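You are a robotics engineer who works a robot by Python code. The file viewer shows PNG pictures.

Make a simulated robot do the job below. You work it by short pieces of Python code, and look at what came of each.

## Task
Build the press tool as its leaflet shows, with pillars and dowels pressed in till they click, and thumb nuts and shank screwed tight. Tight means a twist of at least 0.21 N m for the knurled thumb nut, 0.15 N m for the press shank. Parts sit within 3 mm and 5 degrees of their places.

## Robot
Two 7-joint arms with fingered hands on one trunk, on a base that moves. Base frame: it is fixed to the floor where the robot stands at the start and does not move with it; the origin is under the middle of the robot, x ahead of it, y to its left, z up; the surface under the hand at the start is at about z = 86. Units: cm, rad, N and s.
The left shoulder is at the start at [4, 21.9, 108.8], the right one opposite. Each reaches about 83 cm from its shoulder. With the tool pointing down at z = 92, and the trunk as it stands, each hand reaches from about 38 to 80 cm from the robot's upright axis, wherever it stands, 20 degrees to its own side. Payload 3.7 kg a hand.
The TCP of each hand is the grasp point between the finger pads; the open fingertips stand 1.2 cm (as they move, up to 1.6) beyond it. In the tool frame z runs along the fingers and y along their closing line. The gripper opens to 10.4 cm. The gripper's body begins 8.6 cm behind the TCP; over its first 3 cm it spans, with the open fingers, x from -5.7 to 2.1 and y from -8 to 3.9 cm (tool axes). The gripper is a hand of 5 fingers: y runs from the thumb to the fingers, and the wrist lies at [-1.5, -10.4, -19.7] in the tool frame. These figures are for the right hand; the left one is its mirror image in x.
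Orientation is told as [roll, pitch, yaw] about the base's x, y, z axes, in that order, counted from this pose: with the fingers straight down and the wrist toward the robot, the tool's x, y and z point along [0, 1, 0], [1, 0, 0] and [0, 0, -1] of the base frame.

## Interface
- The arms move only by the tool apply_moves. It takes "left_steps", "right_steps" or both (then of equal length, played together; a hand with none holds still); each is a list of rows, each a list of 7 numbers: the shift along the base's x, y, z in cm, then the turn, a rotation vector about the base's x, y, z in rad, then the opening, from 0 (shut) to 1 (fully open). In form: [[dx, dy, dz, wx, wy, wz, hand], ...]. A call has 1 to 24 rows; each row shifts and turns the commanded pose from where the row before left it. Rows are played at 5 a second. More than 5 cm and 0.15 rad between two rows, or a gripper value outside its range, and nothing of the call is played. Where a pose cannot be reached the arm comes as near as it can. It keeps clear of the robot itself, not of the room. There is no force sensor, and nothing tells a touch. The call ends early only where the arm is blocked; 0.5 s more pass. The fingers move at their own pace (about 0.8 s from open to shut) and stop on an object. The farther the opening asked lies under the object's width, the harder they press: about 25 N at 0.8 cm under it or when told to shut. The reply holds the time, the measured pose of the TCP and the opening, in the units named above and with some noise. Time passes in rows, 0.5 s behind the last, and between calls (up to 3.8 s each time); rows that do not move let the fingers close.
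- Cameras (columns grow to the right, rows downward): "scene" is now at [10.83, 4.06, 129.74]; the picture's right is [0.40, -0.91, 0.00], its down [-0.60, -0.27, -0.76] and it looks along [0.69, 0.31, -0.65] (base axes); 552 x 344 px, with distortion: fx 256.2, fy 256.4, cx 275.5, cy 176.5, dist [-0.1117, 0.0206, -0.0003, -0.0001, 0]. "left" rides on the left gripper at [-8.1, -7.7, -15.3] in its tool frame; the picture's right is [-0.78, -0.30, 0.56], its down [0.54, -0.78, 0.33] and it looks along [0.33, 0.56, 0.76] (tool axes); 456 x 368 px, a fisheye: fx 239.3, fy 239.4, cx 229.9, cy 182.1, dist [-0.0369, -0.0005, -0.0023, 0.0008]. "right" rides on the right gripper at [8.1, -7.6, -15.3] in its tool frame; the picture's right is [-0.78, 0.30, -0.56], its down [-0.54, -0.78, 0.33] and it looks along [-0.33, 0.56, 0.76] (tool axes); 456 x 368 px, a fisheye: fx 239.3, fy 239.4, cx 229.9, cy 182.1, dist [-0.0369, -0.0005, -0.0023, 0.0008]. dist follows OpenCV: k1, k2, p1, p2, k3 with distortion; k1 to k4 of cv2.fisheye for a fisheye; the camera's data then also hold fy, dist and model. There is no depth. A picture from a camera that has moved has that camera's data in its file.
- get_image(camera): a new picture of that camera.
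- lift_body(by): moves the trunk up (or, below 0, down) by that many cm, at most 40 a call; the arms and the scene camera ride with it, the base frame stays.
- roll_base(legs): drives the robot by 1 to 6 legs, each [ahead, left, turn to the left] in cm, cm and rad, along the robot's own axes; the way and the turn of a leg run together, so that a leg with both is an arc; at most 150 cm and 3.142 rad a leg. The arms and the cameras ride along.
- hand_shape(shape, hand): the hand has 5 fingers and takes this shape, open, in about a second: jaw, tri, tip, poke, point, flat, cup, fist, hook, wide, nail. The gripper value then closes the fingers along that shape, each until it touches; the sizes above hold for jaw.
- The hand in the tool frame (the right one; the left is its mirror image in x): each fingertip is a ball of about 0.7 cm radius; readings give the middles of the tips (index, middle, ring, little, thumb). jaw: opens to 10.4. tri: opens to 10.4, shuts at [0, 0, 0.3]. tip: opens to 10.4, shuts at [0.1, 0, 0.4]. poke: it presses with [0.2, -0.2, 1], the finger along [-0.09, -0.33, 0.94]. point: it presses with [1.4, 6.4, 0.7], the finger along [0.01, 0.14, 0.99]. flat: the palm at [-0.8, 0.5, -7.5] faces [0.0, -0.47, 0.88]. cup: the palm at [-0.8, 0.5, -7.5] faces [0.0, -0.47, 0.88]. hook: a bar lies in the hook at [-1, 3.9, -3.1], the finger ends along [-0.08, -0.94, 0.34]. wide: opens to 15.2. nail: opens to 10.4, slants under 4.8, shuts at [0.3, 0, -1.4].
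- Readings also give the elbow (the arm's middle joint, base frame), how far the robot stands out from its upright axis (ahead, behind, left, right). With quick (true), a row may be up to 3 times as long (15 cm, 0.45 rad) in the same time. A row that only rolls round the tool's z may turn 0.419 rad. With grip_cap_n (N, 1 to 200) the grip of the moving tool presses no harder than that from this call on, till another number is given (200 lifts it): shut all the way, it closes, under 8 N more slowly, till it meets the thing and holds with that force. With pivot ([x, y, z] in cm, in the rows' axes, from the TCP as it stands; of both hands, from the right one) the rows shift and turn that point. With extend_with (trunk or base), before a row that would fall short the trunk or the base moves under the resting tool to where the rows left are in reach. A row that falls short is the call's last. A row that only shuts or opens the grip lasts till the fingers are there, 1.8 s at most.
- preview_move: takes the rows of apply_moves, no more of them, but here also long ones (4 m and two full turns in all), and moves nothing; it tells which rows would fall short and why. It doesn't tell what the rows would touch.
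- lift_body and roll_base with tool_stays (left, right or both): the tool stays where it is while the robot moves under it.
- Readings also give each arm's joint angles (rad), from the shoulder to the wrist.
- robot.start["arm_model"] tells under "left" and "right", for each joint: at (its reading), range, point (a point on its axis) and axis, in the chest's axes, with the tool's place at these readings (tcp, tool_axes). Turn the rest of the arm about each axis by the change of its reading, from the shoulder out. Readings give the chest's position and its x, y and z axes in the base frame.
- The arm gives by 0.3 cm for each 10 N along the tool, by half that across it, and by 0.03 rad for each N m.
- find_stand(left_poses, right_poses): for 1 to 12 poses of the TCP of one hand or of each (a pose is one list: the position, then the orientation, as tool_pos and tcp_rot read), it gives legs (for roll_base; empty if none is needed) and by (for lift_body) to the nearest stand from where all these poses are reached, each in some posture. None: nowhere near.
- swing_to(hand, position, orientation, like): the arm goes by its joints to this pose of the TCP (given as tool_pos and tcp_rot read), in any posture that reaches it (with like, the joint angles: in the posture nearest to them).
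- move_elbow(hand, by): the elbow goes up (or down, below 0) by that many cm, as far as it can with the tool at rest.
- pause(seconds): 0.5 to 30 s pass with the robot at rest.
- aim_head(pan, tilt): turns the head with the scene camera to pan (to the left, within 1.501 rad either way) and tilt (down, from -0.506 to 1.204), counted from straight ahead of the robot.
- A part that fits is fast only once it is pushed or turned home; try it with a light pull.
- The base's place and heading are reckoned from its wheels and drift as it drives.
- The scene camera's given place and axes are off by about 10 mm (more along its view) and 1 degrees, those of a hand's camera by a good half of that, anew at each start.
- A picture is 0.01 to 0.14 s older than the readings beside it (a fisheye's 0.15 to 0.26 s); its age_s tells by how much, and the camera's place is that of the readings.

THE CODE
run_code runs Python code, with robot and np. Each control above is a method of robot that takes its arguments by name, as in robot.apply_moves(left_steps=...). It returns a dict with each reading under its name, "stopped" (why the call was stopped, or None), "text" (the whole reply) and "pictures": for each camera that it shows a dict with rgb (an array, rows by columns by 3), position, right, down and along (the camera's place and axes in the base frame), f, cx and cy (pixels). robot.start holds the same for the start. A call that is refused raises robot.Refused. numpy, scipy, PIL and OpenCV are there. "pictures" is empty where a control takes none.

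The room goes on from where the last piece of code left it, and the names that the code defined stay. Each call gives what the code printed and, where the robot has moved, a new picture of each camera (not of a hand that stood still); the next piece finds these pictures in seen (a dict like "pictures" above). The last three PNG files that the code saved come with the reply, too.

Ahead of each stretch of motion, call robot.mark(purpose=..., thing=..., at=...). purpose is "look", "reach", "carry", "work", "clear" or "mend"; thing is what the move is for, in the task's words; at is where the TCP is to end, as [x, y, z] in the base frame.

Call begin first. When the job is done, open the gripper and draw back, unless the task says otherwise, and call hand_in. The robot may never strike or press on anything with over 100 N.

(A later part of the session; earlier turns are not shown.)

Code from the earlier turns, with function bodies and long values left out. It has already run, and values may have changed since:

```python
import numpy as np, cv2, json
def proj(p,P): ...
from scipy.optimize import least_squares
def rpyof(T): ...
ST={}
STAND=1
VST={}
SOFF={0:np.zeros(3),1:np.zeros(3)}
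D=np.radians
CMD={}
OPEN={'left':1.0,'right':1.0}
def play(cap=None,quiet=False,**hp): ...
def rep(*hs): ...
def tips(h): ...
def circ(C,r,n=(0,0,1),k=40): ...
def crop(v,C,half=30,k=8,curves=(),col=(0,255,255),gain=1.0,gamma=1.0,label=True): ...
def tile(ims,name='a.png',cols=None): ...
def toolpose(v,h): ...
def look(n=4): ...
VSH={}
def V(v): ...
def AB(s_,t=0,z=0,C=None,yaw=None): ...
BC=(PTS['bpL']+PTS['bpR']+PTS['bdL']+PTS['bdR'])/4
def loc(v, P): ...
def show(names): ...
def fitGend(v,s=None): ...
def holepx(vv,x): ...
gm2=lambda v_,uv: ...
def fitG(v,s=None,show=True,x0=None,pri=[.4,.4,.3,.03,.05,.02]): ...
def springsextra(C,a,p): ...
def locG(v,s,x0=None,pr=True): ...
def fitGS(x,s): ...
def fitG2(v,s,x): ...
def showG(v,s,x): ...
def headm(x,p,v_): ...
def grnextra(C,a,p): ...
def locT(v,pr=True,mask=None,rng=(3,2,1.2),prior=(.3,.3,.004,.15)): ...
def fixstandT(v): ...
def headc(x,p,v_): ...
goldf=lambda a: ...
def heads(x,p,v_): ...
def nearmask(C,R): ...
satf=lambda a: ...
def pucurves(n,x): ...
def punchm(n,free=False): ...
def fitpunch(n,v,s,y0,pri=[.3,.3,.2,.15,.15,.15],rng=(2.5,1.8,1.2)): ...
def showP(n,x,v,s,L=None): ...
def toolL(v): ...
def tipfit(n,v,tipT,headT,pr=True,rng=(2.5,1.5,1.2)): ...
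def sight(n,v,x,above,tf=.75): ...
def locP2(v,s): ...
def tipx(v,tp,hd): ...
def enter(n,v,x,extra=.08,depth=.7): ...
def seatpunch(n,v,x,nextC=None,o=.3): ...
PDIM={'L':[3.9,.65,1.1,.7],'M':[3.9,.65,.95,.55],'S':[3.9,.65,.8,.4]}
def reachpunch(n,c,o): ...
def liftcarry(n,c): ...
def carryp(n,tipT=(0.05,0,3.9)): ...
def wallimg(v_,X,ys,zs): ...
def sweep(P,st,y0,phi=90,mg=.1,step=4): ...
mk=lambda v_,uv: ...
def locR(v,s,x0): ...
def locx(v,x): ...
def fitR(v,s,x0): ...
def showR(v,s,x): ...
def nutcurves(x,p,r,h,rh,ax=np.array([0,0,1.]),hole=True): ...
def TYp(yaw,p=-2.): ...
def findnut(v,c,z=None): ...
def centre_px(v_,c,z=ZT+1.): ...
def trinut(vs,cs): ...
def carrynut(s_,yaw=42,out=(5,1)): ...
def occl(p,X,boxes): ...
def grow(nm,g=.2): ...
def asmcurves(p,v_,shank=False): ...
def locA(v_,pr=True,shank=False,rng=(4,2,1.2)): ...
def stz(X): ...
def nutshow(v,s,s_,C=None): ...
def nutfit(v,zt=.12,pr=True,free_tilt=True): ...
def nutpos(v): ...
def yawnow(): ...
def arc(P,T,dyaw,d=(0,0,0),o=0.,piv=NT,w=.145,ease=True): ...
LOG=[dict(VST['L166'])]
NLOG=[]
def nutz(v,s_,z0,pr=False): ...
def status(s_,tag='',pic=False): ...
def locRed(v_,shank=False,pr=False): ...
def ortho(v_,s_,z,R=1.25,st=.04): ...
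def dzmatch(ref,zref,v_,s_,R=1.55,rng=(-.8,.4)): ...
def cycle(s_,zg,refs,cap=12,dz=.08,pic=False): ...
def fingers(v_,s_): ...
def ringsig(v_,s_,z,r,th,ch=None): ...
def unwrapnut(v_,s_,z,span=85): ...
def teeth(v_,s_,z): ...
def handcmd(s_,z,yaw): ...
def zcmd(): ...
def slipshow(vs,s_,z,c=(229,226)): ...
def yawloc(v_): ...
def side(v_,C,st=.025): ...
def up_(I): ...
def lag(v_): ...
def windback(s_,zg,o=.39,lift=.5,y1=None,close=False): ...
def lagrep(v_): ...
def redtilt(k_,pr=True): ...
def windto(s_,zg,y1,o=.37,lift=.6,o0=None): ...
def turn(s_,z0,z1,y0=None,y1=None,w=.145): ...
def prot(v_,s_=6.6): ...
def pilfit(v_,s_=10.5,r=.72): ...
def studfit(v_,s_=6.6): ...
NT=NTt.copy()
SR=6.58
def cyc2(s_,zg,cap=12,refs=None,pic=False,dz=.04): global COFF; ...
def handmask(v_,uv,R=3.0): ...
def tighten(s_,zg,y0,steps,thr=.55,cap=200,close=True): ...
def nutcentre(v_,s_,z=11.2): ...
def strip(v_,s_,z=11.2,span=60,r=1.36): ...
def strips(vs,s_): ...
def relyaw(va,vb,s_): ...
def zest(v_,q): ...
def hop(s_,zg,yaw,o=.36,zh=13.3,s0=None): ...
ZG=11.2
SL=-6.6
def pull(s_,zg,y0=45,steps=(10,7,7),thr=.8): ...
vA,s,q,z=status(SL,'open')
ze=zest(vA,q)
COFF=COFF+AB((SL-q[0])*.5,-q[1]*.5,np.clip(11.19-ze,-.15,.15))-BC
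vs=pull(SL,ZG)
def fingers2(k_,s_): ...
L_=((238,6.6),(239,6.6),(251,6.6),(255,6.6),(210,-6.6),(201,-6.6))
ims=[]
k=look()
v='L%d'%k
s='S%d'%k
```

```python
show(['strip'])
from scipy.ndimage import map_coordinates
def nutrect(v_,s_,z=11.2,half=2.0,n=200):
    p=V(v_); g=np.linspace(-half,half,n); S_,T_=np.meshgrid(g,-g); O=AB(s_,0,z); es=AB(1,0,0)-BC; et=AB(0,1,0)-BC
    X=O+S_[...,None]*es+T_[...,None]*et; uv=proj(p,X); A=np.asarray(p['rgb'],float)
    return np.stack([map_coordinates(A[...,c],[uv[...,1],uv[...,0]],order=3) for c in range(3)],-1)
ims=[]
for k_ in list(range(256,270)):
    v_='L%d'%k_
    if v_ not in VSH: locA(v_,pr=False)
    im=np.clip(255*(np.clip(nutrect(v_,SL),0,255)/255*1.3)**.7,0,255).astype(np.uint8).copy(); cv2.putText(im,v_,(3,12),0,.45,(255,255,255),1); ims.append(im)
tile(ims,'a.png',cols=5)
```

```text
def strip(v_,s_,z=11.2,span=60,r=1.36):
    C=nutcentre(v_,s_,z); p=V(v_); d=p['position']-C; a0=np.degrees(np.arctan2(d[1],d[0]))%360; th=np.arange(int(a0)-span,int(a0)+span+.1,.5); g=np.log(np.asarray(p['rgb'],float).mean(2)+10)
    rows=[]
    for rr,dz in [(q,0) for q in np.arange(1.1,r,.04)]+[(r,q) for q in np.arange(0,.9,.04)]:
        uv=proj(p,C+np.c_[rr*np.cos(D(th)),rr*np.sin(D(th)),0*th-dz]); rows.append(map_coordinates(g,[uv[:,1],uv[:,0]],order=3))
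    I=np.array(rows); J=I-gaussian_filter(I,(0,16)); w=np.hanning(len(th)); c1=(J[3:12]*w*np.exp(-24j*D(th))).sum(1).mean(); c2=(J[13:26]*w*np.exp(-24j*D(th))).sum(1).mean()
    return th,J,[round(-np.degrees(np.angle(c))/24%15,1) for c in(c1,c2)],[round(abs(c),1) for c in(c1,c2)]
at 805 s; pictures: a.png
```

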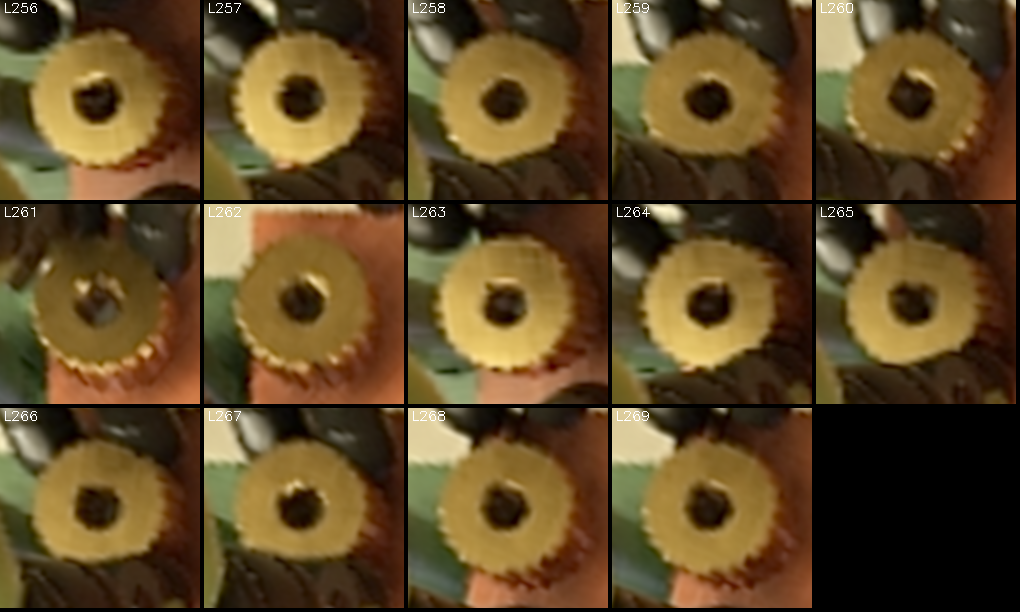

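```python
for n in NLOG[-36:]:
    v_=n[0]; st=VST[v_]; ft=np.array(st['left_fingertips'])[[0,1,4]]
    print(v_,'t%.1f'%st['t'],'yaw %.2f rd %.2f'%(n[1],np.degrees(st['left_tcp_rot'][2]+SOFF[STAND][2])),'hand',n[2].round(2),'cmd',n[3].round(2),'rdz %.2f'%(st['left_tool_pos'][2]-BC[2]-NT[2]),'w %.2f'%st['left_grip_width'],ft.tolist())
print(robot.start['text'][:3000])
```

```text
L232 t735.5 yaw -121.11 rd -122.11 hand [ 6.61 -0.21 11.36] cmd [ 6.78  0.24 11.06] rdz 11.60 w 2.02 [[-1.03, 1.32, 0.37], [0.86, 1.43, 0.44], [0.0, -2.02, 0.17]]
L233 t741.1 yaw 43.76 rd 45.08 hand [ 6.6   0.02 11.39] cmd [ 6.78  0.24 11.05] rdz 11.59 w 3.85 [[-0.9, 2.75, 0.42], [0.81, 2.69, 0.28], [-0.01, -2.8, 0.26]]
L234 t747.5 yaw -120.85 rd -121.88 hand [ 6.58  0.02 11.25] cmd [ 6.77  0.23 10.93] rdz 11.51 w 2.09 [[-0.95, 1.7, 0.39], [0.82, 1.67, 0.27], [0.02, -1.8, 0.3]]
L235 t753.2 yaw 45.10 rd 45.13 hand [ 6.56 -0.   11.29] cmd [ 6.77  0.23 10.89] rdz 11.43 w 3.97 [[-0.85, 2.57, 0.44], [0.86, 2.69, 0.37], [0.07, -2.7, 0.36]]
L236 t754.7 yaw 44.97 rd 45.02 hand [ 6.51 -0.22 11.03] cmd [ 6.77  0.23 10.77] rdz 11.31 w 2.37 [[-0.9, 1.91, 0.3], [1.09, 1.71, 0.21], [0.03, -1.52, 0.13]]
L237 t756.5 yaw 6.06 rd 5.08 hand [ 6.39 -0.14 11.05] cmd [ 6.77  0.23 10.77] rdz 11.34 w 2.38 [[-0.9, 1.91, 0.3], [1.09, 1.71, 0.21], [-0.16, -1.52, 0.09]]
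L238 t758.0 yaw -24.34 rd -25.00 hand [ 6.24 -0.   11.1 ] cmd [ 6.77  0.23 10.77] rdz 11.27 w 2.38 [[-0.76, 1.91, 0.39], [1.09, 1.71, 0.21], [-0.16, -1.52, 0.09]]
L239 t759.4 yaw -53.39 rd -54.85 hand [ 6.37  0.15 11.06] cmd [ 6.77  0.23 10.77] rdz 11.32 w 2.35 [[-0.76, 1.91, 0.39], [1.09, 1.71, 0.21], [-0.16, -1.52, 0.09]]
L240 t761.1 yaw -84.54 rd -84.64 hand [ 6.42  0.29 11.19] cmd [ 6.77  0.23 10.77] rdz 11.32 w 2.28 [[-0.88, 2.0, 0.28], [0.85, 1.65, 0.22], [-0.16, -1.52, 0.09]]
L241 t762.5 yaw -114.18 rd -114.55 hand [ 6.49  0.1  11.56] cmd [ 6.77  0.23 10.77] rdz 11.38 w 2.28 [[-0.74, 1.92, 0.29], [0.85, 1.65, 0.22], [-0.23, -1.59, 0.2]]
L242 t763.5 yaw -121.86 rd -122.57 hand [ 6.73  0.25 10.78] cmd [ 6.77  0.23 10.77] rdz 11.39 w 2.34 [[-0.74, 1.92, 0.29], [0.85, 1.65, 0.22], [-0.28, -1.61, 0.21]]
L243 t768.9 yaw 29.88 rd 29.95 hand [ 6.47  0.11 10.96] cmd [ 6.77  0.23 10.77] rdz 11.27 w 3.88 [[-0.75, 2.71, 0.42], [0.95, 2.59, 0.33], [-0.01, -2.71, 0.33]]
L244 t771.6 yaw 29.83 rd 29.95 hand [ 6.76  0.05 11.15] cmd [ 6.77  0.23 10.77] rdz 11.26 w 1.65 [[-1.14, 1.44, 0.41], [1.05, 1.49, 0.4], [0.0, -2.59, 0.25]]
L245 t772.6 yaw 23.07 rd 22.84 hand [ 6.66  0.1  11.15] cmd [ 6.77  0.23 10.77] rdz 11.31 w 1.69 [[-0.99, 1.4, 0.45], [0.88, 1.35, 0.27], [-0.29, -2.64, 0.29]]
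L246 t773.7 yaw 15.80 rd 15.63 hand [ 6.65  0.1  11.19] cmd [ 6.77  0.23 10.77] rdz 11.35 w 1.67 [[-0.76, 1.43, 0.54], [0.94, 1.38, 0.42], [-0.46, -2.52, 0.33]]
L247 t775.0 yaw 7.48 rd 7.37 hand [ 6.55  0.16 11.17] cmd [ 6.77  0.23 10.77] rdz 11.33 w 1.65 [[-1.01, 1.35, 0.33], [0.96, 1.44, 0.36], [-0.18, -1.83, 0.15]]
L248 t776.0 yaw 0.64 rd -0.07 hand [ 6.5   0.17 11.16] cmd [ 6.77  0.23 10.77] rdz 11.39 w 1.65 [[-0.74, 1.61, 0.49], [0.87, 1.26, 0.26], [-0.37, -2.0, 0.15]]
L249 t777.1 yaw -6.91 rd -7.41 hand [ 6.6   0.19 11.18] cmd [ 6.77  0.23 10.77] rdz 11.39 w 1.70 [[-0.7, 1.58, 0.56], [1.01, 1.27, 0.31], [-0.44, -1.91, 0.22]]
L250 t778.3 yaw -22.15 rd -22.30 hand [ 6.78  0.04 11.22] cmd [ 6.77  0.23 10.83] rdz 11.45 w 1.59 [[-1.02, 1.33, 0.32], [1.05, 1.34, 0.39], [-0.49, -1.76, 0.2]]
L251 t779.3 yaw -28.99 rd -29.81 hand [ 6.77  0.07 11.13] cmd [ 6.77  0.23 10.83] rdz 11.45 w 1.55 [[-1.07, 1.23, 0.4], [0.75, 1.47, 0.34], [-0.49, -1.9, 0.19]]
L252 t780.1 yaw -35.97 rd -36.97 hand [ 6.8  -0.   11.19] cmd [ 6.77  0.23 10.83] rdz 11.45 w 1.54 [[-1.07, 1.23, 0.4], [0.94, 1.47, 0.39], [-0.38, -1.91, 0.17]]
L253 t781.4 yaw -44.26 rd -44.36 hand [ 6.71  0.02 11.17] cmd [ 6.77  0.23 10.83] rdz 11.36 w 1.53 [[-1.47, 0.77, 0.3], [0.78, 1.57, 0.4], [-0.11, -1.78, 0.31]]
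L255 t782.9 yaw -44.78 rd -44.88 hand [ 6.61 -0.04 11.24] cmd [ 6.77  0.23 10.83] rdz 11.50 w 3.90 [[-0.79, 2.52, 0.42], [0.89, 2.58, 0.4], [0.0, -2.87, 0.39]]
L256 t787.8 yaw 44.91 rd 44.79 hand [-6.57 -0.03 11.24] cmd [-6.38  0.21 10.93] rdz 11.49 w 3.65 [[-0.99, 2.48, 0.48], [0.89, 2.58, 0.4], [-0.03, -2.53, 0.33]]
L257 t790.1 yaw 44.67 rd 44.79 hand [-6.43  0.03 11.12] cmd [-6.38  0.21 10.82] rdz 11.32 w 2.13 [[-0.87, 1.55, 0.29], [0.99, 1.81, 0.4], [0.01, -1.73, 0.32]]
L258 t791.4 yaw 30.09 rd 30.12 hand [-6.55 -0.07 11.12] cmd [-6.38  0.21 10.82] rdz 11.32 w 1.97 [[-0.93, 1.65, 0.43], [0.95, 1.66, 0.35], [-0.37, -1.63, 0.17]]
L259 t792.6 yaw 15.63 rd 15.45 hand [-6.66 -0.07 11.17] cmd [-6.38  0.21 10.82] rdz 11.33 w 1.92 [[-0.93, 1.65, 0.43], [0.95, 1.66, 0.35], [-0.55, -1.62, 0.23]]
L260 t793.6 yaw 8.36 rd 8.18 hand [-6.65 -0.04 11.15] cmd [-6.38  0.21 10.82] rdz 11.33 w 1.89 [[-0.93, 1.65, 0.43], [0.89, 1.63, 0.31], [0.02, -1.7, 0.24]]
L261 t794.9 yaw 0.18 rd 0.21 hand [-6.7   0.62 11.39] cmd [-6.38  0.21 10.82] rdz 11.58 w 0.47 [[-0.82, 1.18, 0.45], [1.22, 0.98, 0.42], [1.25, 0.55, -0.47]]
L262 t796.2 yaw -0.13 rd -0.07 hand [-6.53  0.01 12.11] cmd [-6.38  0.21 11.82] rdz 12.21 w 4.11 [[-0.87, 2.57, 0.4], [0.93, 2.68, 0.38], [-0.12, -2.92, 0.33]]
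L263 t798.1 yaw 44.91 rd 44.85 hand [-6.42  0.03 11.22] cmd [-6.38  0.21 10.82] rdz 11.33 w 3.66 [[-0.77, 2.5, 0.4], [0.93, 2.68, 0.38], [0.01, -2.6, 0.32]]
L264 t800.2 yaw 44.92 rd 44.85 hand [-6.56  0.05 11.21] cmd [-6.47  0.2  10.81] rdz 11.31 w 1.68 [[-1.17, 1.46, 0.35], [0.95, 1.64, 0.22], [-0.01, -1.79, 0.33]]
L265 t801.3 yaw 35.97 rd 35.28 hand [-6.6   0.03 11.23] cmd [-6.47  0.2  10.81] rdz 11.32 w 1.68 [[-0.86, 1.49, 0.39], [1.0, 1.48, 0.25], [-0.32, -1.8, 0.24]]
L266 t802.6 yaw 28.23 rd 28.17 hand [-6.54  0.06 11.19] cmd [-6.47  0.2  10.81] rdz 11.41 w 1.65 [[-0.93, 1.41, 0.44], [0.9, 1.6, 0.3], [-0.29, -1.67, 0.35]]
L267 t803.6 yaw 21.13 rd 21.07 hand [-6.32  0.07 11.22] cmd [-6.47  0.2  10.81] rdz 11.41 w 1.65 [[-0.79, 1.37, 0.45], [0.9, 1.6, 0.3], [-0.29, -1.67, 0.35]]
L268 t805.1 yaw 20.83 rd 20.95 hand [-6.59  0.04 11.19] cmd [-6.47  0.2  10.81] rdz 11.31 w 3.66 [[-0.94, 2.49, 0.42], [0.77, 2.58, 0.44], [-0.02, -2.63, 0.26]]
t: 0.0
left_tool_pos: [30.64, 29.86, 119.0]
left_tcp_rot: [-0.001, -0.001, 0.003]
left_grip_width: 10.35
left_shape: jaw
left_fingertips: [[-0.64, 5.87, 0.31], [1.12, 5.88, 0.38], [2.81, 6.06, -0.08], [4.32, 5.73, -1.92], [0.04, -5.86, 0.22]]
left_joint angles: [0.288, 2.094, 0.602, 2.046, 2.087, -1.508, 0.707]
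left_elbow: [0.66, 49.1, 125.62]
right_tool_pos: [42.54, -1.06, 119.36]
right_tcp_rot: [-0.001, 0.0, 0.0]
right_grip_width: 10.38
right_shape: jaw
right_fingertips: [[0.62, 5.76, 0.29], [-1.07, 5.9, 0.33], [-2.78, 5.83, -0.06], [-4.31, 5.69, -1.83], [-0.02, -5.97, 0.22]]
right_joint angles: [2.171, 0.29, -1.271, 1.59, -1.611, 1.859, -1.854]
right_elbow: [29.33, -29.23, 126.51]
trunk travel left (down, up): [-32.5, 14.6]
robot x, y, heading: [-0.05, 0.27, 0.003]
stands out: [50.2, 38.7, 56.9, 35.8]
chest position: [0.02, 0.11, 108.76]
chest axes: [[1.0, 0.0, -0.0005], [0.0, 1.0, -0.0014], [0.0005, 0.0014, 1.0]]
head pan, tilt: [0.417, 0.712]
at 805 s; pictures: none, as the robot has not moved
```

```python
last=None
for k_ in range(1,270):
    v_='L%d'%k_
    if v_ not in VST: continue
    st=VST[v_]; ft=np.array(st['left_fingertips']); sh=st['left_shape']; w=st['left_grip_width']
    g=(ft[0,1] if sh in('tip','nail') else ft[:2,1].mean())-ft[4,1]-1.5
    if w<4.2 and (last is None or abs(w-last)>.12): print(v_,'t%.0f'%st['t'],sh,'w %.2f gap %.2f'%(w,g),ft[[0,1,4]].tolist())
    last=w
print(type(LOG),len(LOG)); print(LOG[-1] if len(str(LOG[-1]))<1500 else str(LOG[-1])[:1500])
```

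```text
29 gap 3.85 [[-0.87, 2.23, 0.41], [0.95, 2.25, 0.41], [0.15, -3.11, 0.3]]
L89 t283 tri w 2.60 gap 2.58 [[-0.76, 1.94, 0.5], [0.9, 1.89, 0.43], [0.06, -2.17, 0.35]]
L91 t292 tri w 2.39 gap 2.43 [[-0.87, 1.75, 0.43], [0.83, 1.87, 0.42], [0.02, -2.12, 0.36]]
L97 t308 tri w 2.55 gap 2.42 [[-0.87, 1.54, 0.38], [0.88, 2.0, 0.37], [0.0, -2.15, 0.24]]
L98 t313 tri w 2.42 gap 2.32 [[-0.74, 1.48, 0.46], [0.97, 1.83, 0.36], [0.17, -2.16, 0.32]]
L99 t314 tri w 2.11 gap 2.23 [[-0.87, 1.53, 0.38], [0.97, 1.83, 0.36], [0.05, -2.05, 0.26]]
L104 t329 tri w 0.02 gap -0.29 [[-0.89, 0.7, 0.38], [0.87, 0.45, 0.41], [0.03, -0.63, 0.34]]
L112 t343 tri w 0.38 gap 0.56 [[-0.9, 1.25, 0.4], [0.84, 1.13, 0.41], [0.03, -0.87, 0.43]]
L113 t344 tri w 0.00 gap -1.71 [[-0.99, 0.74, 0.44], [0.89, -0.12, 0.09], [-0.17, 0.52, -0.03]]
L119 t364 tri w 3.50 gap 3.30 [[-0.75, 2.4, 0.34], [0.84, 1.76, 0.2], [0.07, -2.72, 0.25]]
L126 t382 tri w 4.07 gap 4.16 [[-0.89, 2.84, 0.42], [0.83, 2.76, 0.39], [-0.08, -2.86, 0.29]]
L128 t387 tri w 3.78 gap 3.74 [[-0.92, 2.61, 0.4], [0.81, 2.57, 0.41], [-0.01, -2.65, 0.28]]
L129 t389 tri w 1.27 gap 1.75 [[-0.9, 1.39, 0.42], [0.92, 1.16, 0.52], [0.02, -1.97, 0.43]]
L134 t403 tri w 3.55 gap 3.38 [[-0.83, 2.39, 0.34], [0.89, 2.38, 0.42], [-0.03, -2.5, 0.3]]
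L135 t407 tri w 3.05 gap 3.19 [[-0.85, 2.27, 0.37], [0.78, 2.3, 0.4], [0.1, -2.4, 0.41]]
L137 t409 tri w 1.62 gap 1.56 [[-0.94, 1.31, 0.52], [0.81, 1.35, 0.42], [0.01, -1.73, 0.25]]
L139 t411 tri w 1.05 gap 1.12 [[-0.91, 1.13, 0.49], [0.89, 1.02, 0.27], [0.06, -1.55, 0.25]]
L143 t422 tri w 2.53 gap 2.64 [[-0.81, 2.02, 0.41], [0.9, 1.99, 0.39], [0.01, -2.14, 0.3]]
L144 t427 tri w 2.70 gap 2.77 [[-0.87, 2.12, 0.45], [0.84, 2.16, 0.48], [-0.02, -2.13, 0.29]]
L145 t429 tri w 0.67 gap 1.04 [[-0.88, 1.1, 0.46], [0.86, 1.07, 0.61], [0.04, -1.45, 0.36]]
L150 t444 tri w 2.10 gap 2.29 [[-0.89, 1.79, 0.48], [0.73, 1.84, 0.43], [-0.03, -1.98, 0.33]]
L162 t476 tri w 4.10 gap 4.09 [[-0.96, 2.86, 0.34], [0.85, 2.76, 0.37], [0.0, -2.78, 0.28]]
L163 t480 tri w 2.28 gap 2.08 [[-0.88, 1.77, 0.36], [0.89, 1.74, 0.28], [-0.03, -1.82, 0.39]]
L175 t507 tri w 1.97 gap 2.06 [[-0.84, 1.6, 0.49], [0.89, 1.73, 0.37], [-0.01, -1.9, 0.35]]
L176 t514 tri w 2.17 gap 2.02 [[-0.91, 1.7, 0.37], [0.89, 1.73, 0.37], [-0.03, -1.81, 0.17]]
L177 t519 tri w 2.04 gap 1.94 [[-0.93, 1.58, 0.38], [0.89, 1.73, 0.37], [0.13, -1.78, 0.24]]
L178 t526 tri w 2.17 gap 2.19 [[-0.84, 1.71, 0.39], [0.89, 1.73, 0.37], [0.04, -1.97, 0.29]]
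L179 t530 tri w 1.94 gap 1.97 [[-0.99, 1.64, 0.37], [0.95, 1.6, 0.44], [0.02, -1.85, 0.22]]
L180 t537 tri w 2.21 gap 2.00 [[-0.92, 1.75, 0.41], [0.88, 1.66, 0.39], [-0.11, -1.8, 0.17]]
L184 t560 tri w 1.86 gap 1.96 [[-0.92, 1.56, 0.46], [0.89, 1.62, 0.33], [0.0, -1.87, 0.22]]
L186 t572 tri w 2.16 gap 2.04 [[-0.91, 1.65, 0.45], [0.91, 1.85, 0.41], [0.01, -1.79, 0.33]]
L187 t576 tri w 1.92 gap 1.98 [[-0.93, 1.61, 0.38], [0.75, 1.76, 0.41], [0.01, -1.79, 0.33]]
L190 t594 tri w 3.75 gap 3.85 [[-0.89, 2.64, 0.4], [0.87, 2.74, 0.38], [0.0, -2.66, 0.27]]
L191 t595 tri w 2.20 gap 1.98 [[-0.86, 1.64, 0.39], [0.91, 1.8, 0.51], [-0.11, -1.76, 0.29]]
L195 t607 nail w 4.16 gap 4.06 [[-0.11, 2.71, -1.37], [0.91, -0.46, -4.68], [-0.09, -2.85, -1.5]]
L196 t610 nail w 2.01 gap 2.07 [[-0.3, 1.66, -1.33], [0.85, -0.17, -5.89], [-0.14, -1.91, -1.5]]
L202 t620 nail w 4.19 gap 4.16 [[-0.14, 2.73, -1.38], [0.85, -0.4, -4.77], [-0.12, -2.93, -1.53]]
L204 t625 nail w 1.51 gap 1.43 [[-0.33, 1.41, -1.53], [0.79, -0.27, -5.76], [-0.14, -1.52, -1.59]]
L205 t626 nail w 0.56 gap -0.17 [[-0.4, 0.75, -1.5], [0.87, -0.18, -5.74], [0.11, -0.58, -1.89]]
L206 t627 nail w 0.00 gap -0.69 [[-0.43, 0.53, -1.37], [0.87, -0.18, -5.74], [0.08, -0.28, -1.72]]
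L208 t635 tri w 3.74 gap 3.85 [[-0.94, 2.64, 0.46], [0.86, 2.64, 0.34], [-0.01, -2.71, 0.3]]
L209 t636 tri w 2.02 gap 2.03 [[-0.88, 1.68, 0.45], [0.91, 1.86, 0.4], [0.04, -1.76, 0.28]]
L210 t639 tri w 1.89 gap 2.11 [[-0.88, 1.68, 0.45], [0.91, 1.86, 0.4], [0.31, -1.84, 0.34]]
L212 t642 tri w 4.08 gap 4.03 [[-0.87, 2.75, 0.41], [0.85, 2.73, 0.35], [0.04, -2.79, 0.35]]
L214 t648 tri w 2.29 gap 2.09 [[-0.84, 1.84, 0.42], [0.89, 1.58, 0.39], [-0.04, -1.88, 0.28]]
L215 t653 tri w 2.05 gap 2.07 [[-0.77, 1.94, 0.44], [0.94, 1.51, 0.42], [-0.01, -1.84, 0.26]]
L220 t662 tri w 1.54 gap 0.97 [[-0.81, 1.29, 0.36], [0.92, 1.19, 0.35], [-0.12, -1.23, 0.07]]
L221 t668 tri w 3.79 gap 3.87 [[-0.83, 2.58, 0.39], [0.88, 2.63, 0.42], [0.01, -2.76, 0.32]]
L222 t674 tri w 1.90 gap 1.94 [[-0.91, 1.71, 0.37], [0.92, 1.6, 0.44], [-0.02, -1.78, 0.3]]
L223 t680 tri w 3.82 gap 4.03 [[-0.84, 2.63, 0.39], [0.8, 2.72, 0.39], [0.03, -2.85, 0.33]]
L224 t686 tri w 2.01 gap 2.00 [[-0.93, 1.59, 0.33], [0.86, 1.64, 0.42], [0.06, -1.88, 0.37]]
L225 t692 tri w 3.91 gap 3.83 [[-0.85, 2.7, 0.38], [0.91, 2.62, 0.37], [0.06, -2.67, 0.29]]
L226 t698 tri w 1.81 gap 1.89 [[-0.87, 1.58, 0.44], [0.93, 1.6, 0.35], [-0.08, -1.8, 0.33]]
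L227 t704 tri w 3.93 gap 3.84 [[-0.95, 2.62, 0.45], [0.94, 2.57, 0.4], [-0.03, -2.75, 0.33]]
L228 t711 tri w 2.01 gap 2.06 [[-0.86, 1.75, 0.43], [0.87, 1.69, 0.31], [0.02, -1.84, 0.3]]
L229 t716 tri w 3.87 gap 3.79 [[-0.89, 2.59, 0.4], [0.94, 2.6, 0.34], [-0.02, -2.7, 0.33]]
L230 t723 tri w 1.84 gap 1.99 [[-0.99, 1.61, 0.47], [0.91, 1.75, 0.35], [0.01, -1.81, 0.25]]
L231 t729 tri w 3.88 gap 4.00 [[-0.88, 2.58, 0.48], [0.9, 2.76, 0.42], [0.04, -2.83, 0.4]]
L232 t736 tri w 2.02 gap 1.90 [[-1.03, 1.32, 0.37], [0.86, 1.43, 0.44], [0.0, -2.02, 0.17]]
L233 t741 tri w 3.85 gap 4.02 [[-0.9, 2.75, 0.42], [0.81, 2.69, 0.28], [-0.01, -2.8, 0.26]]
L234 t748 tri w 2.09 gap 1.99 [[-0.95, 1.7, 0.39], [0.82, 1.67, 0.27], [0.02, -1.8, 0.3]]
L235 t753 tri w 3.97 gap 3.83 [[-0.85, 2.57, 0.44], [0.86, 2.69, 0.37], [0.07, -2.7, 0.36]]
L236 t755 tri w 2.37 gap 1.83 [[-0.9, 1.91, 0.3], [1.09, 1.71, 0.21], [0.03, -1.52, 0.13]]
L243 t769 tri w 3.88 gap 3.86 [[-0.75, 2.71, 0.42], [0.95, 2.59, 0.33], [-0.01, -2.71, 0.33]]
L244 t772 tri w 1.65 gap 2.55 [[-1.14, 1.44, 0.41], [1.05, 1.49, 0.4], [0.0, -2.59, 0.25]]
L255 t783 tri w 3.90 gap 3.92 [[-0.79, 2.52, 0.42], [0.89, 2.58, 0.4], [0.0, -2.87, 0.39]]
L256 t788 tri w 3.65 gap 3.56 [[-0.99, 2.48, 0.48], [0.89, 2.58, 0.4], [-0.03, -2.53, 0.33]]
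L257 t790 tri w 2.13 gap 1.91 [[-0.87, 1.55, 0.29], [0.99, 1.81, 0.4], [0.01, -1.73, 0.32]]
L258 t791 tri w 1.97 gap 1.78 [[-0.93, 1.65, 0.43], [0.95, 1.66, 0.35], [-0.37, -1.63, 0.17]]
L261 t795 tri w 0.47 gap -0.97 [[-0.82, 1.18, 0.45], [1.22, 0.98, 0.42], [1.25, 0.55, -0.47]]
L262 t796 tri w 4.11 gap 4.04 [[-0.87, 2.57, 0.4], [0.93, 2.68, 0.38], [-0.12, -2.92, 0.33]]
L263 t798 tri w 3.66 gap 3.69 [[-0.77, 2.5, 0.4], [0.93, 2.68, 0.38], [0.01, -2.6, 0.32]]
L264 t800 tri w 1.68 gap 1.84 [[-1.17, 1.46, 0.35], [0.95, 1.64, 0.22], [-0.01, -1.79, 0.33]]
L268 t805 tri w 3.66 gap 3.67 [[-0.94, 2.49, 0.42], [0.77, 2.58, 0.44], [-0.02, -2.63, 0.26]]
<class 'list'> 108
{'stopped': None, 't': 805.1, 'left_tool_pos': [42.88, 39.49, 99.85], 'left_tcp_rot': [0.004, 0.0, 0.381], 'left_grip_width': 3.66, 'left_shape': 'tri', 'left_fingertips': [[-0.94, 2.49, 0.42], [0.77, 2.58, 0.44], [2.49, -0.82, -5.65], [3.64, -0.92, -6.3], [-0.02, -2.63, 0.26]], 'left_joint angles': [2.023, 1.187, -2.142, 2.171, 0.991, -1.094, 1.274], 'left_elbow': [8.86, 53.16, 125.86], 'right_tool_pos': [44.99, -28.24, 125.0], 'right_tcp_rot': [0.003, -0.004, -0.176], 'right_grip_width': 3.23, 'right_shape': 'tip', 'right_fingertips': [[-0.04, 2.36, 0.28], [-0.83, -0.37, -4.79], [-2.4, -0.71, -5.51], [-3.54, -0.98, -6.18], [0.03, -2.29, 0.27]], 'right_joint angles': [2.705, 1.429, -1.747, 2.201, -1.497, 1.984, -2.054], 'right_elbow': [25.88, -49.4, 126.61], "left joints allow a turn about the tool's z of": [3.84, -2.269], 'trunk travel left (down, up)': [-44.9, 2.3], 'robot x, y, heading': [5.97, -0.21, 0.257], 'stands out': [52.0, 31.0, 58.0, 59.8], 'chest position': [5.94, 0.08, 120.88], 'chest axes': [[0.9671, 0.2542, -0.001], [-0.2542, 0.9671, 0.0002], [0.001, 0.0, 1.0]], 'head pan, tilt': [0.45, 0.949]}
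at 805 s; pictures: none, as the robot has not moved
```

```python
print(PDIM); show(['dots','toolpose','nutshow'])
for v_ in ('L129','L137','L139','L145','L89','L91','L163','L191'):
    ft=np.array(VST[v_]['left_fingertips'])[[0,1,4],:2]; so=least_squares(lambda y:np.linalg.norm(ft-y[:2],axis=1)-y[2],[0,0,1.8]); print(v_,VST[v_]['t'],VST[v_]['left_grip_width'],so.x.round(2))
ims=[]
for k_,s_ in((236,SR),(238,SR),(240,SR),(242,SR),(243,SR),(244,SR),(251,SR),(257,SL),(259,SL),(264,SL),(267,SL),(269,SL)):
    v_='S%d'%k_
    ims.append(crop(v_,AB(s_,0,11.3),(20,20),8,gamma=.55))
tile(ims,'a.png',cols=4)
```

```text
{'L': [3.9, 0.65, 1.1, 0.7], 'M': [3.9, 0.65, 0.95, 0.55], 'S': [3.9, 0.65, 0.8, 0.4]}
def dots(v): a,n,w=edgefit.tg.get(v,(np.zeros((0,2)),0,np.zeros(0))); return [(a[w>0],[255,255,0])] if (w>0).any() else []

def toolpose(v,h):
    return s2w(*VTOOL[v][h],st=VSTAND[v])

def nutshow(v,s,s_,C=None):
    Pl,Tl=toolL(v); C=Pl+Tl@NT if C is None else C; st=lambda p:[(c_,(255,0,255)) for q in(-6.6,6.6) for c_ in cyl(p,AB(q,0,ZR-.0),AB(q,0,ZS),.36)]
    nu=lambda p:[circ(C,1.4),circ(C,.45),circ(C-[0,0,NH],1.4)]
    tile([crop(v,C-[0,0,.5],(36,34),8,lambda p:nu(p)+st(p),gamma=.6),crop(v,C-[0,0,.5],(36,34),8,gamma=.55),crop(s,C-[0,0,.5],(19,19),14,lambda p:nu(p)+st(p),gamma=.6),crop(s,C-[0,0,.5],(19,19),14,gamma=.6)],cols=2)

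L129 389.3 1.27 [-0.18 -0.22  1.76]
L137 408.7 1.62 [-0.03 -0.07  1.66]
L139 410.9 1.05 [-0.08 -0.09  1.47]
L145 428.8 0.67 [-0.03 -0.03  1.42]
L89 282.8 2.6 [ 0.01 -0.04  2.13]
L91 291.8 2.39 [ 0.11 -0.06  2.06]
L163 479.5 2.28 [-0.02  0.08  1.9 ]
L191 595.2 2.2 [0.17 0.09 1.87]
at 805 s; pictures: a.png
```

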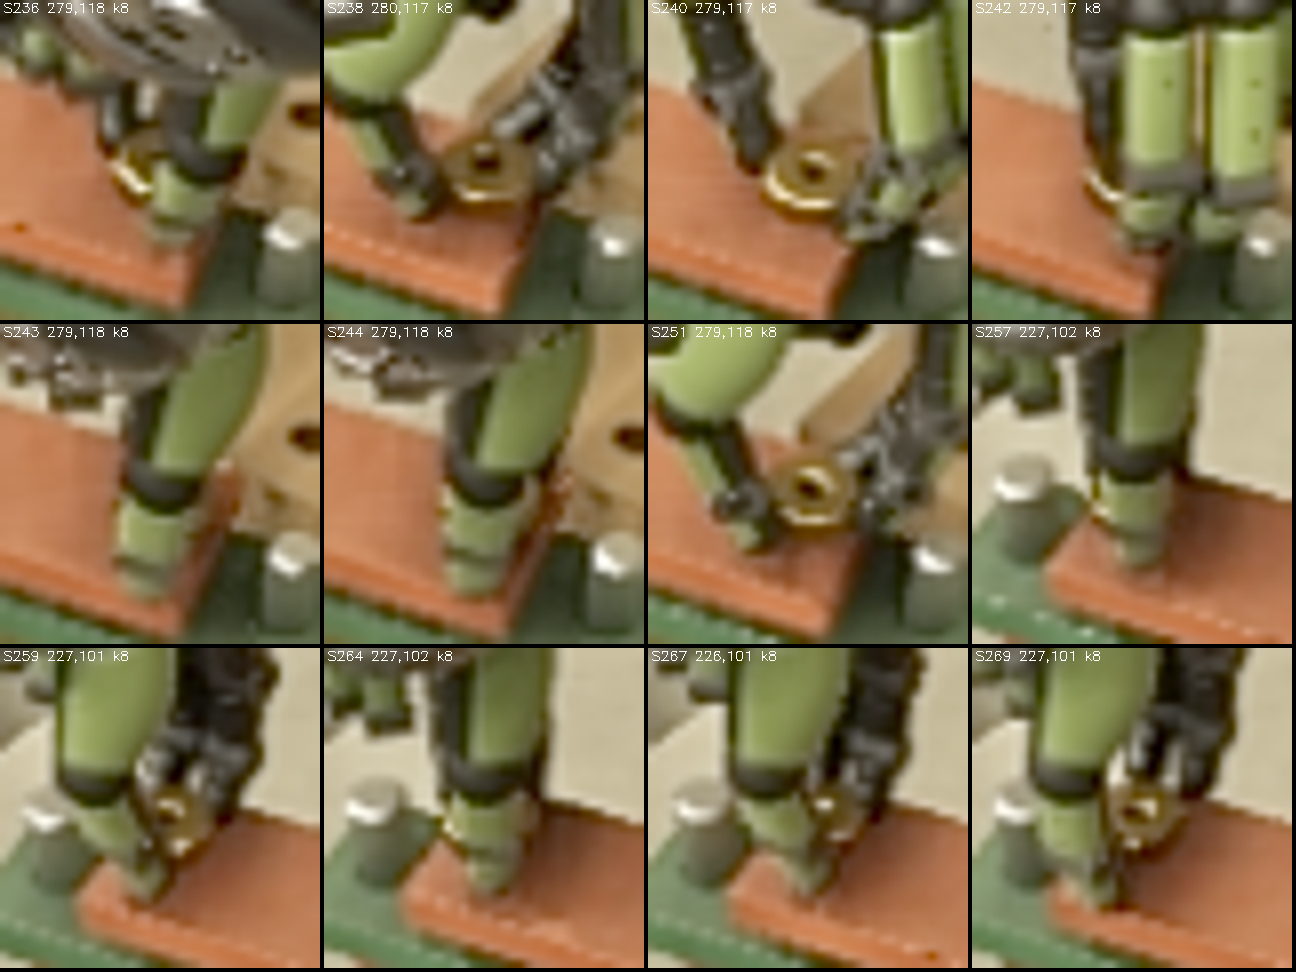

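```python
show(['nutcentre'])
strips(['L%d'%k for k in (256,257,258,259,260,261,262,263,264,265,266,267,268,269)],SL)
tile([crop('L%d'%k,(234,228),(22,22),7,gamma=.7) for k in (263,264,265,266,267,268,257,258,259,260,261,262)],'b.png',cols=4)
```

```text
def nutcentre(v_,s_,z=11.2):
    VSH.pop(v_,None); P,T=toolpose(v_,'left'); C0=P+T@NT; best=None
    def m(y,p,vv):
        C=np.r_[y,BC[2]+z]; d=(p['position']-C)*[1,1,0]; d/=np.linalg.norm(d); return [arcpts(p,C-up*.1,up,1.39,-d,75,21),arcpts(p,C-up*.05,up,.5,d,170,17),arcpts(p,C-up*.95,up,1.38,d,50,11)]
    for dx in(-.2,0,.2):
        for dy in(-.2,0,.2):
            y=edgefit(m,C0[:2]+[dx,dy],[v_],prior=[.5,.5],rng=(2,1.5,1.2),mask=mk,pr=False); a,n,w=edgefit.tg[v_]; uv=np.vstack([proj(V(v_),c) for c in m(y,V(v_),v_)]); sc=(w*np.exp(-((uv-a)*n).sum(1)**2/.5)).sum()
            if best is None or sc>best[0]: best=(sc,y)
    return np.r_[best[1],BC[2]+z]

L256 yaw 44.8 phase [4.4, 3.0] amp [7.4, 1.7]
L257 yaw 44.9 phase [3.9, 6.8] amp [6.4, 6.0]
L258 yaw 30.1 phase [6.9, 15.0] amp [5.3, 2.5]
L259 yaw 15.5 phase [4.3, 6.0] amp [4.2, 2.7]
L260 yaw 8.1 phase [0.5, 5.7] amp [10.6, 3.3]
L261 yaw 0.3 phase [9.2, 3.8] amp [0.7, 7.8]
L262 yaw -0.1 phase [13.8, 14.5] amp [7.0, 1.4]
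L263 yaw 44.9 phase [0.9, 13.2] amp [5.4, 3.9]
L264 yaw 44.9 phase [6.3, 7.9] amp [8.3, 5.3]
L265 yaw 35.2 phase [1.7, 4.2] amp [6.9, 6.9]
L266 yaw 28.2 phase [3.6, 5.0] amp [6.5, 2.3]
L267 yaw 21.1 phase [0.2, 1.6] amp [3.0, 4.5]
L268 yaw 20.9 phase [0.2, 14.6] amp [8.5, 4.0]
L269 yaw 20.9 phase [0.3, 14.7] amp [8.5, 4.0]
at 805 s; pictures: a.png, b.png
```

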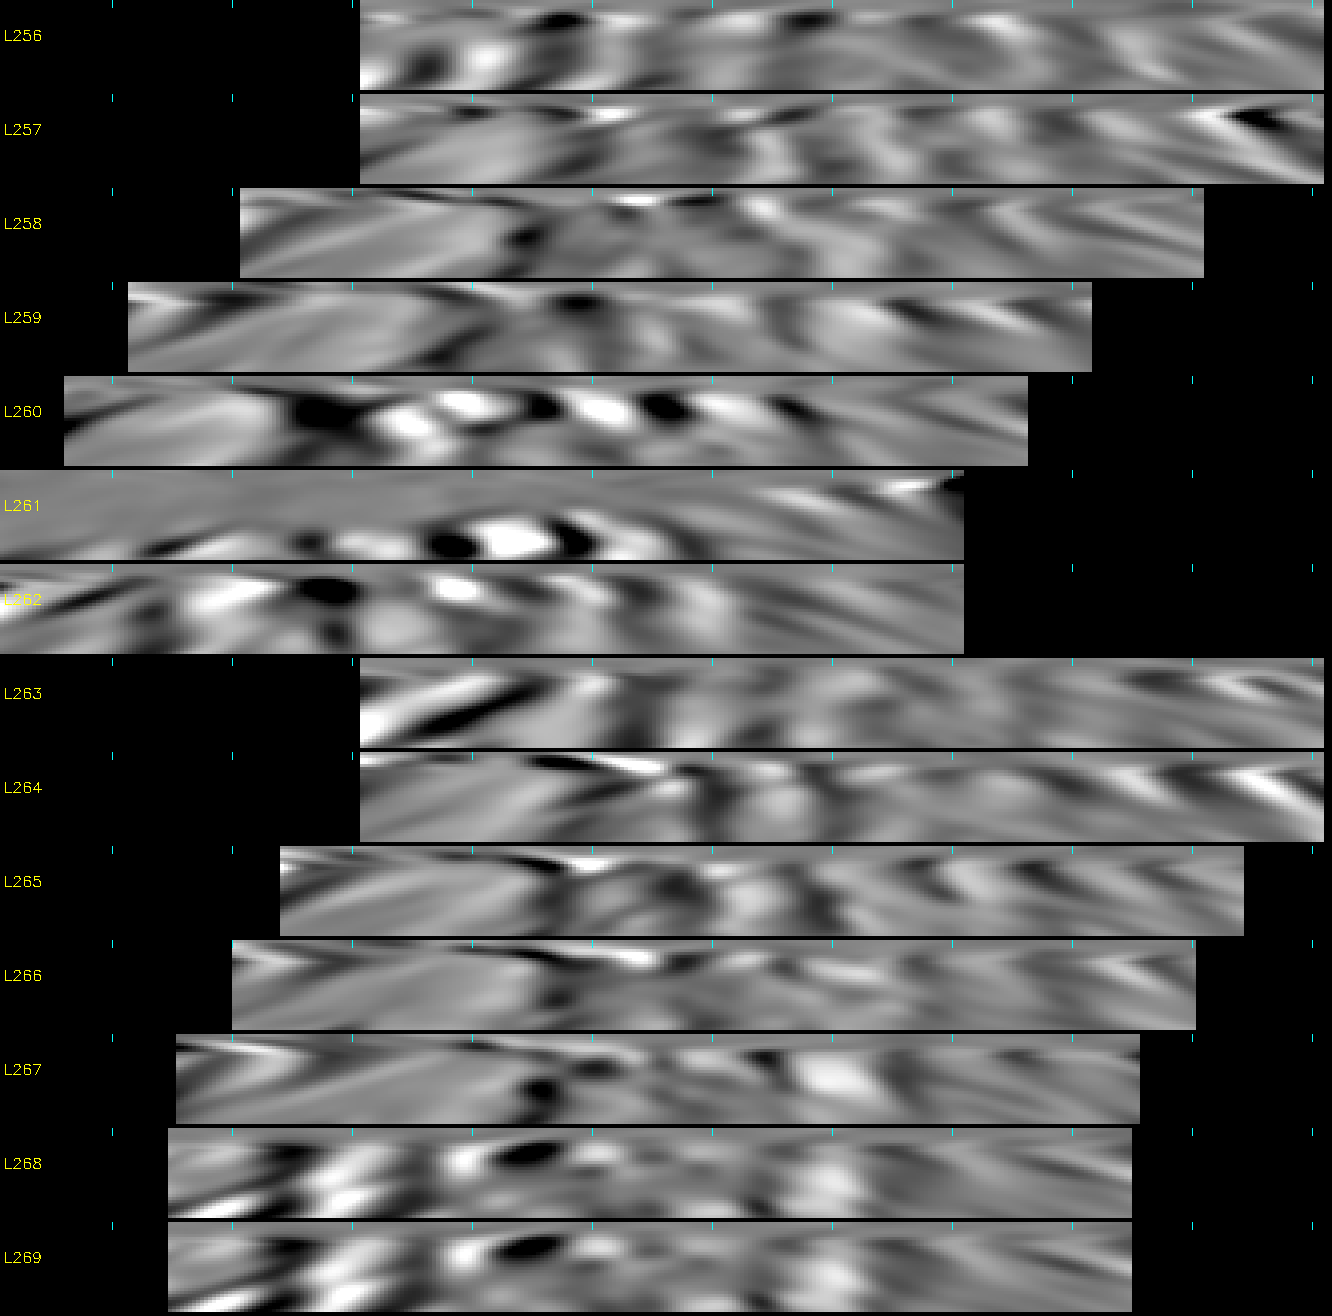

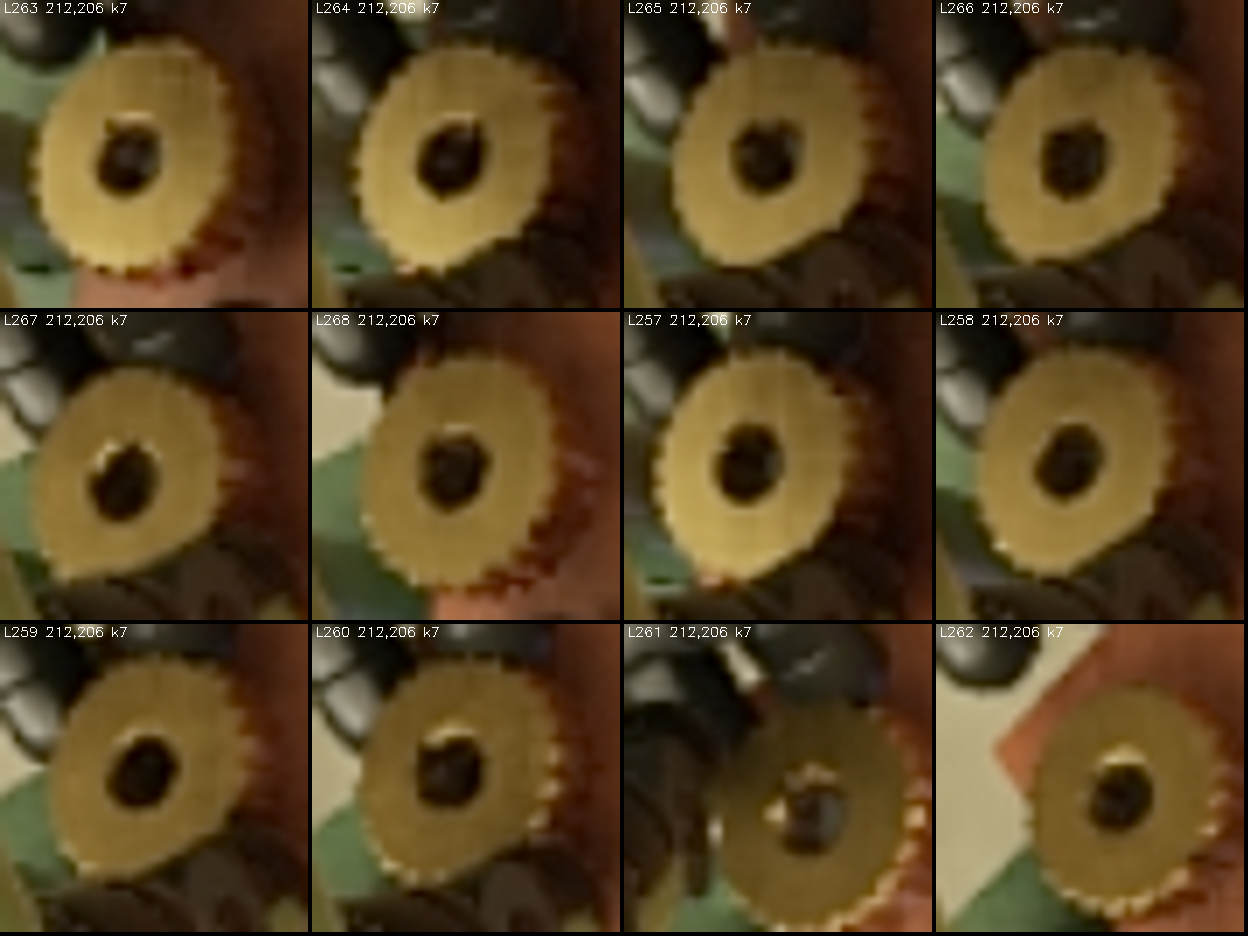

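```python
from scipy.ndimage import gaussian_filter1d
def knurl(v_,s_,z=11.2,C=None,pic=False):
    p=V(v_); A=np.asarray(p['rgb'],float); G=A[...,1]-.5*A[...,2]; th=np.arange(0,360,1.); rr=np.arange(1.0,1.75,.02)
    if C is None:
        P,T=toolpose(v_,'left'); C=P+T@NT
        if v_ in VSH: C=loc(v_,C)
        C=np.r_[C[:2],BC[2]+z]
    for it in range(5):
        X=C+np.stack([np.outer(np.cos(D(th)),rr),np.outer(np.sin(D(th)),rr),np.zeros((360,len(rr)))],-1); uv=proj(p,X); I=map_coordinates(G,[uv[...,1],uv[...,0]],order=3)
        Is=gaussian_filter1d(I,6,axis=0,mode='wrap'); g=np.gradient(gaussian_filter1d(Is,1.5,axis=1),axis=1); j=g[:,3:-3].argmin(1)+3; st=-g[np.arange(360),j]; r=rr[j]
        w0=np.clip(st/np.median(st),0,1)
        M=np.c_[np.ones(360),np.cos(D(th)),np.sin(D(th))]; so=least_squares(lambda y:w0*(M@y-r),[1.36,0,0],loss='cauchy',f_scale=.02); C=C+[so.x[1],so.x[2],0]
    ok=gaussian_filter1d((np.abs(M@so.x-r)<.07)*1.,4,mode='wrap')>.85; r0=so.x[0]
    band=np.exp(-((rr-r0+.02)/.06)**2); e=((I-Is)*band).sum(1)/band.sum()/np.maximum(st,np.median(st)*.5); e=e*ok
    c=e*np.exp(-24j*D(th)); loc_=gaussian_filter1d(c.real,14,mode='wrap')+1j*gaussian_filter1d(c.imag,14,mode='wrap'); tot=c.sum()/ok.sum()
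    ph=lambda c_:-np.degrees(np.angle(c_))/24%15
    print(v_,'yaw %6.1f r %.2f ok %3d phase %5.1f amp %.2f |'%(np.degrees(rpyof(toolpose(v_,'left')[1])[2]),r0,ok.sum(),ph(tot),abs(tot)),' '.join('%4.1f'%ph(loc_[a]) if abs(loc_[a])>.12 else '  . ' for a in range(0,360,30)))
    return ph(tot),abs(tot)
for k_ in range(256,270): knurl('L%d'%k_,SL)
print()
for k_ in list(range(235,254))+[255]: knurl('L%d'%k_,SR)
```

```text
L256 yaw   44.8 r 1.32 ok 283 phase   3.4 amp 0.23 |  5.9   .    .  12.6  5.2  6.0  3.8  3.6  2.3  2.9  3.7  3.7
L257 yaw   44.9 r 1.29 ok 345 phase   3.8 amp 0.36 |  4.0  3.6  2.2  3.4  4.2  4.5  5.0  5.2  2.6  4.1  5.0  2.5
L258 yaw   30.1 r 1.31 ok 314 phase   4.8 amp 0.21 |  3.7  1.1  2.5  1.7  4.5  8.4  8.4   .   5.8  6.1  6.1  3.8
L259 yaw   15.5 r 1.34 ok 232 phase   0.1 amp 0.39 |  2.3 12.9 13.4  0.4  0.2  2.0   .    .  13.8 14.9  1.9  2.7
L260 yaw    8.1 r 1.36 ok 224 phase   4.1 amp 0.61 |  5.4  3.8   .   3.8  3.8  5.1   .   1.4  2.8  4.1  5.6  7.5
L261 yaw    0.3 r 1.37 ok 225 phase   5.7 amp 0.24 |  6.0  8.2   .   8.3   .    .    .   5.2  5.2  4.2   .    . 
L262 yaw   -0.1 r 1.33 ok 241 phase   3.1 amp 0.47 |  6.8   .    .   0.9  1.6  3.4  4.2  2.3  2.6  4.3  6.3  7.1
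L263 yaw   44.9 r 1.30 ok 259 phase   2.8 amp 0.28 |   .    .    .   5.2  4.7  3.5  2.1  1.8  0.3  2.3  3.2   . 
L264 yaw   44.9 r 1.29 ok 300 phase   3.3 amp 0.34 |  1.9  2.4  3.1  5.0  4.4  3.6  1.8  2.5  4.6  4.3  3.0  2.4
L265 yaw   35.2 r 1.30 ok 274 phase   3.0 amp 0.40 |  2.3  2.3  2.6  3.0  2.4  4.2   .    .   1.7  3.5  4.2  2.8
L266 yaw   28.2 r 1.31 ok 254 phase   3.3 amp 0.33 |  2.0  1.6  3.5  3.5  4.1   .    .    .   4.1  3.6  4.4  1.4
L267 yaw   21.1 r 1.28 ok 200 phase   2.2 amp 0.11 |  2.2  4.8  6.8  6.7   .    .    .    .  13.4 14.3  1.2  2.3
L268 yaw   20.9 r 1.34 ok 320 phase   2.6 amp 0.31 |  2.4  1.3   .   4.6  5.5  6.1  2.5  1.2  1.3  1.4  1.5  1.5
L269 yaw   20.9 r 1.34 ok 321 phase   2.7 amp 0.30 |  2.5  1.5   .   5.1  5.6  6.2  2.3  1.2  1.3  1.7  1.7  1.8

L235 yaw   45.2 r 1.32 ok 309 phase   2.6 amp 0.30 |  2.6  3.7  2.3  3.0   .   0.4  3.5  1.0  1.8  3.1  4.2   . 
L236 yaw   45.0 r 1.29 ok 328 phase   2.9 amp 0.24 |  3.2  3.9  4.8  1.8  2.3  1.5  4.5  5.7 13.9  0.2  2.2   . 
L237 yaw    5.1 r 1.36 ok 207 phase  12.0 amp 0.42 | 12.0 10.4 11.1 13.3 13.4 14.2   .    .   9.6 11.5   .  12.4
L238 yaw  -25.0 r 1.37 ok 233 phase  10.5 amp 0.52 |  8.8 14.6  0.6 10.9 13.1  1.0 13.3  8.6  9.8 10.5 11.5  9.8
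L239 yaw  -54.9 r 1.34 ok 232 phase  11.1 amp 0.57 | 11.6 10.5 12.1   .    .  12.6  8.9 10.4 12.1 13.9   .   9.0
L240 yaw  -84.7 r 1.36 ok 238 phase  10.5 amp 0.46 |   .  14.5  2.1   .  11.9  9.1  8.9  9.4 11.0 13.5 12.2   . 
L241 yaw -114.5 r 1.37 ok 249 phase   2.8 amp 0.51 |  2.3 14.9   .   5.1  4.5  0.5  1.9  3.0  4.2  3.9  2.5  2.1
L242 yaw -122.5 r 1.36 ok 245 phase   0.9 amp 0.37 |  1.3   .    .   4.5  4.3 14.0 14.9  2.1   .   1.6 15.0 13.4
L243 yaw   30.0 r 1.29 ok 262 phase   0.1 amp 0.27 | 14.6  0.6  0.8   .    .  12.5  0.5 13.7 14.8  1.5  1.0 13.9
L244 yaw   29.9 r 1.31 ok 318 phase   0.7 amp 0.31 |  0.7   .    .  14.0  2.1  3.6  3.0 13.1 14.5  0.7  1.9   . 
L245 yaw   22.9 r 1.32 ok 309 phase  13.9 amp 0.38 |   .  11.3 14.6 13.1  1.6  2.1  3.4 12.9 12.9 14.1 14.1 14.3
L246 yaw   15.6 r 1.35 ok 292 phase  12.6 amp 0.43 | 10.3  8.7 14.2 14.5 13.8 14.6 11.6 12.2 13.1 14.9  8.7 11.8
L247 yaw    7.5 r 1.36 ok 172 phase   0.8 amp 0.37 | 14.4 11.9   .    .   4.8  4.4   .    .   0.1  0.5  1.2  1.2
L248 yaw   -0.1 r 1.37 ok 193 phase   2.0 amp 0.39 |  3.4  4.3  3.6  3.9  3.3  2.6   .  12.7 13.4  1.1   .   2.9
L249 yaw   -7.4 r 1.36 ok 178 phase  14.5 amp 0.45 | 13.2 12.4   .   1.8  0.3   .    .    .  12.9 15.0  1.1 14.5
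L250 yaw  -22.2 r 1.26 ok 166 phase   2.9 amp 0.22 | 10.7   .   6.1  8.0 11.6 11.2   .   1.7  2.4  3.2   .  11.8
L251 yaw  -29.6 r 1.29 ok 145 phase  10.1 amp 0.36 |   .    .  11.1   .  14.4   .  14.7  9.3 10.6   .    .   7.1
L252 yaw  -37.0 r 1.38 ok 161 phase   7.8 amp 0.77 |  9.6  9.9  9.4  9.6   .    .   4.1  7.2  7.3  7.6   .   6.4
L253 yaw  -44.3 r 1.37 ok 224 phase   5.1 amp 0.59 |  4.4  5.0  5.0  6.2  9.1 12.2 11.1  4.8  4.9   .   0.6   . 
L255 yaw  -44.8 r 1.36 ok 260 phase   7.2 amp 0.56 |  9.0   .   8.0  7.9  9.6  9.6  5.8  6.0  6.1  6.8   .    .
at 805 s; pictures: none, as the robot has not moved
```

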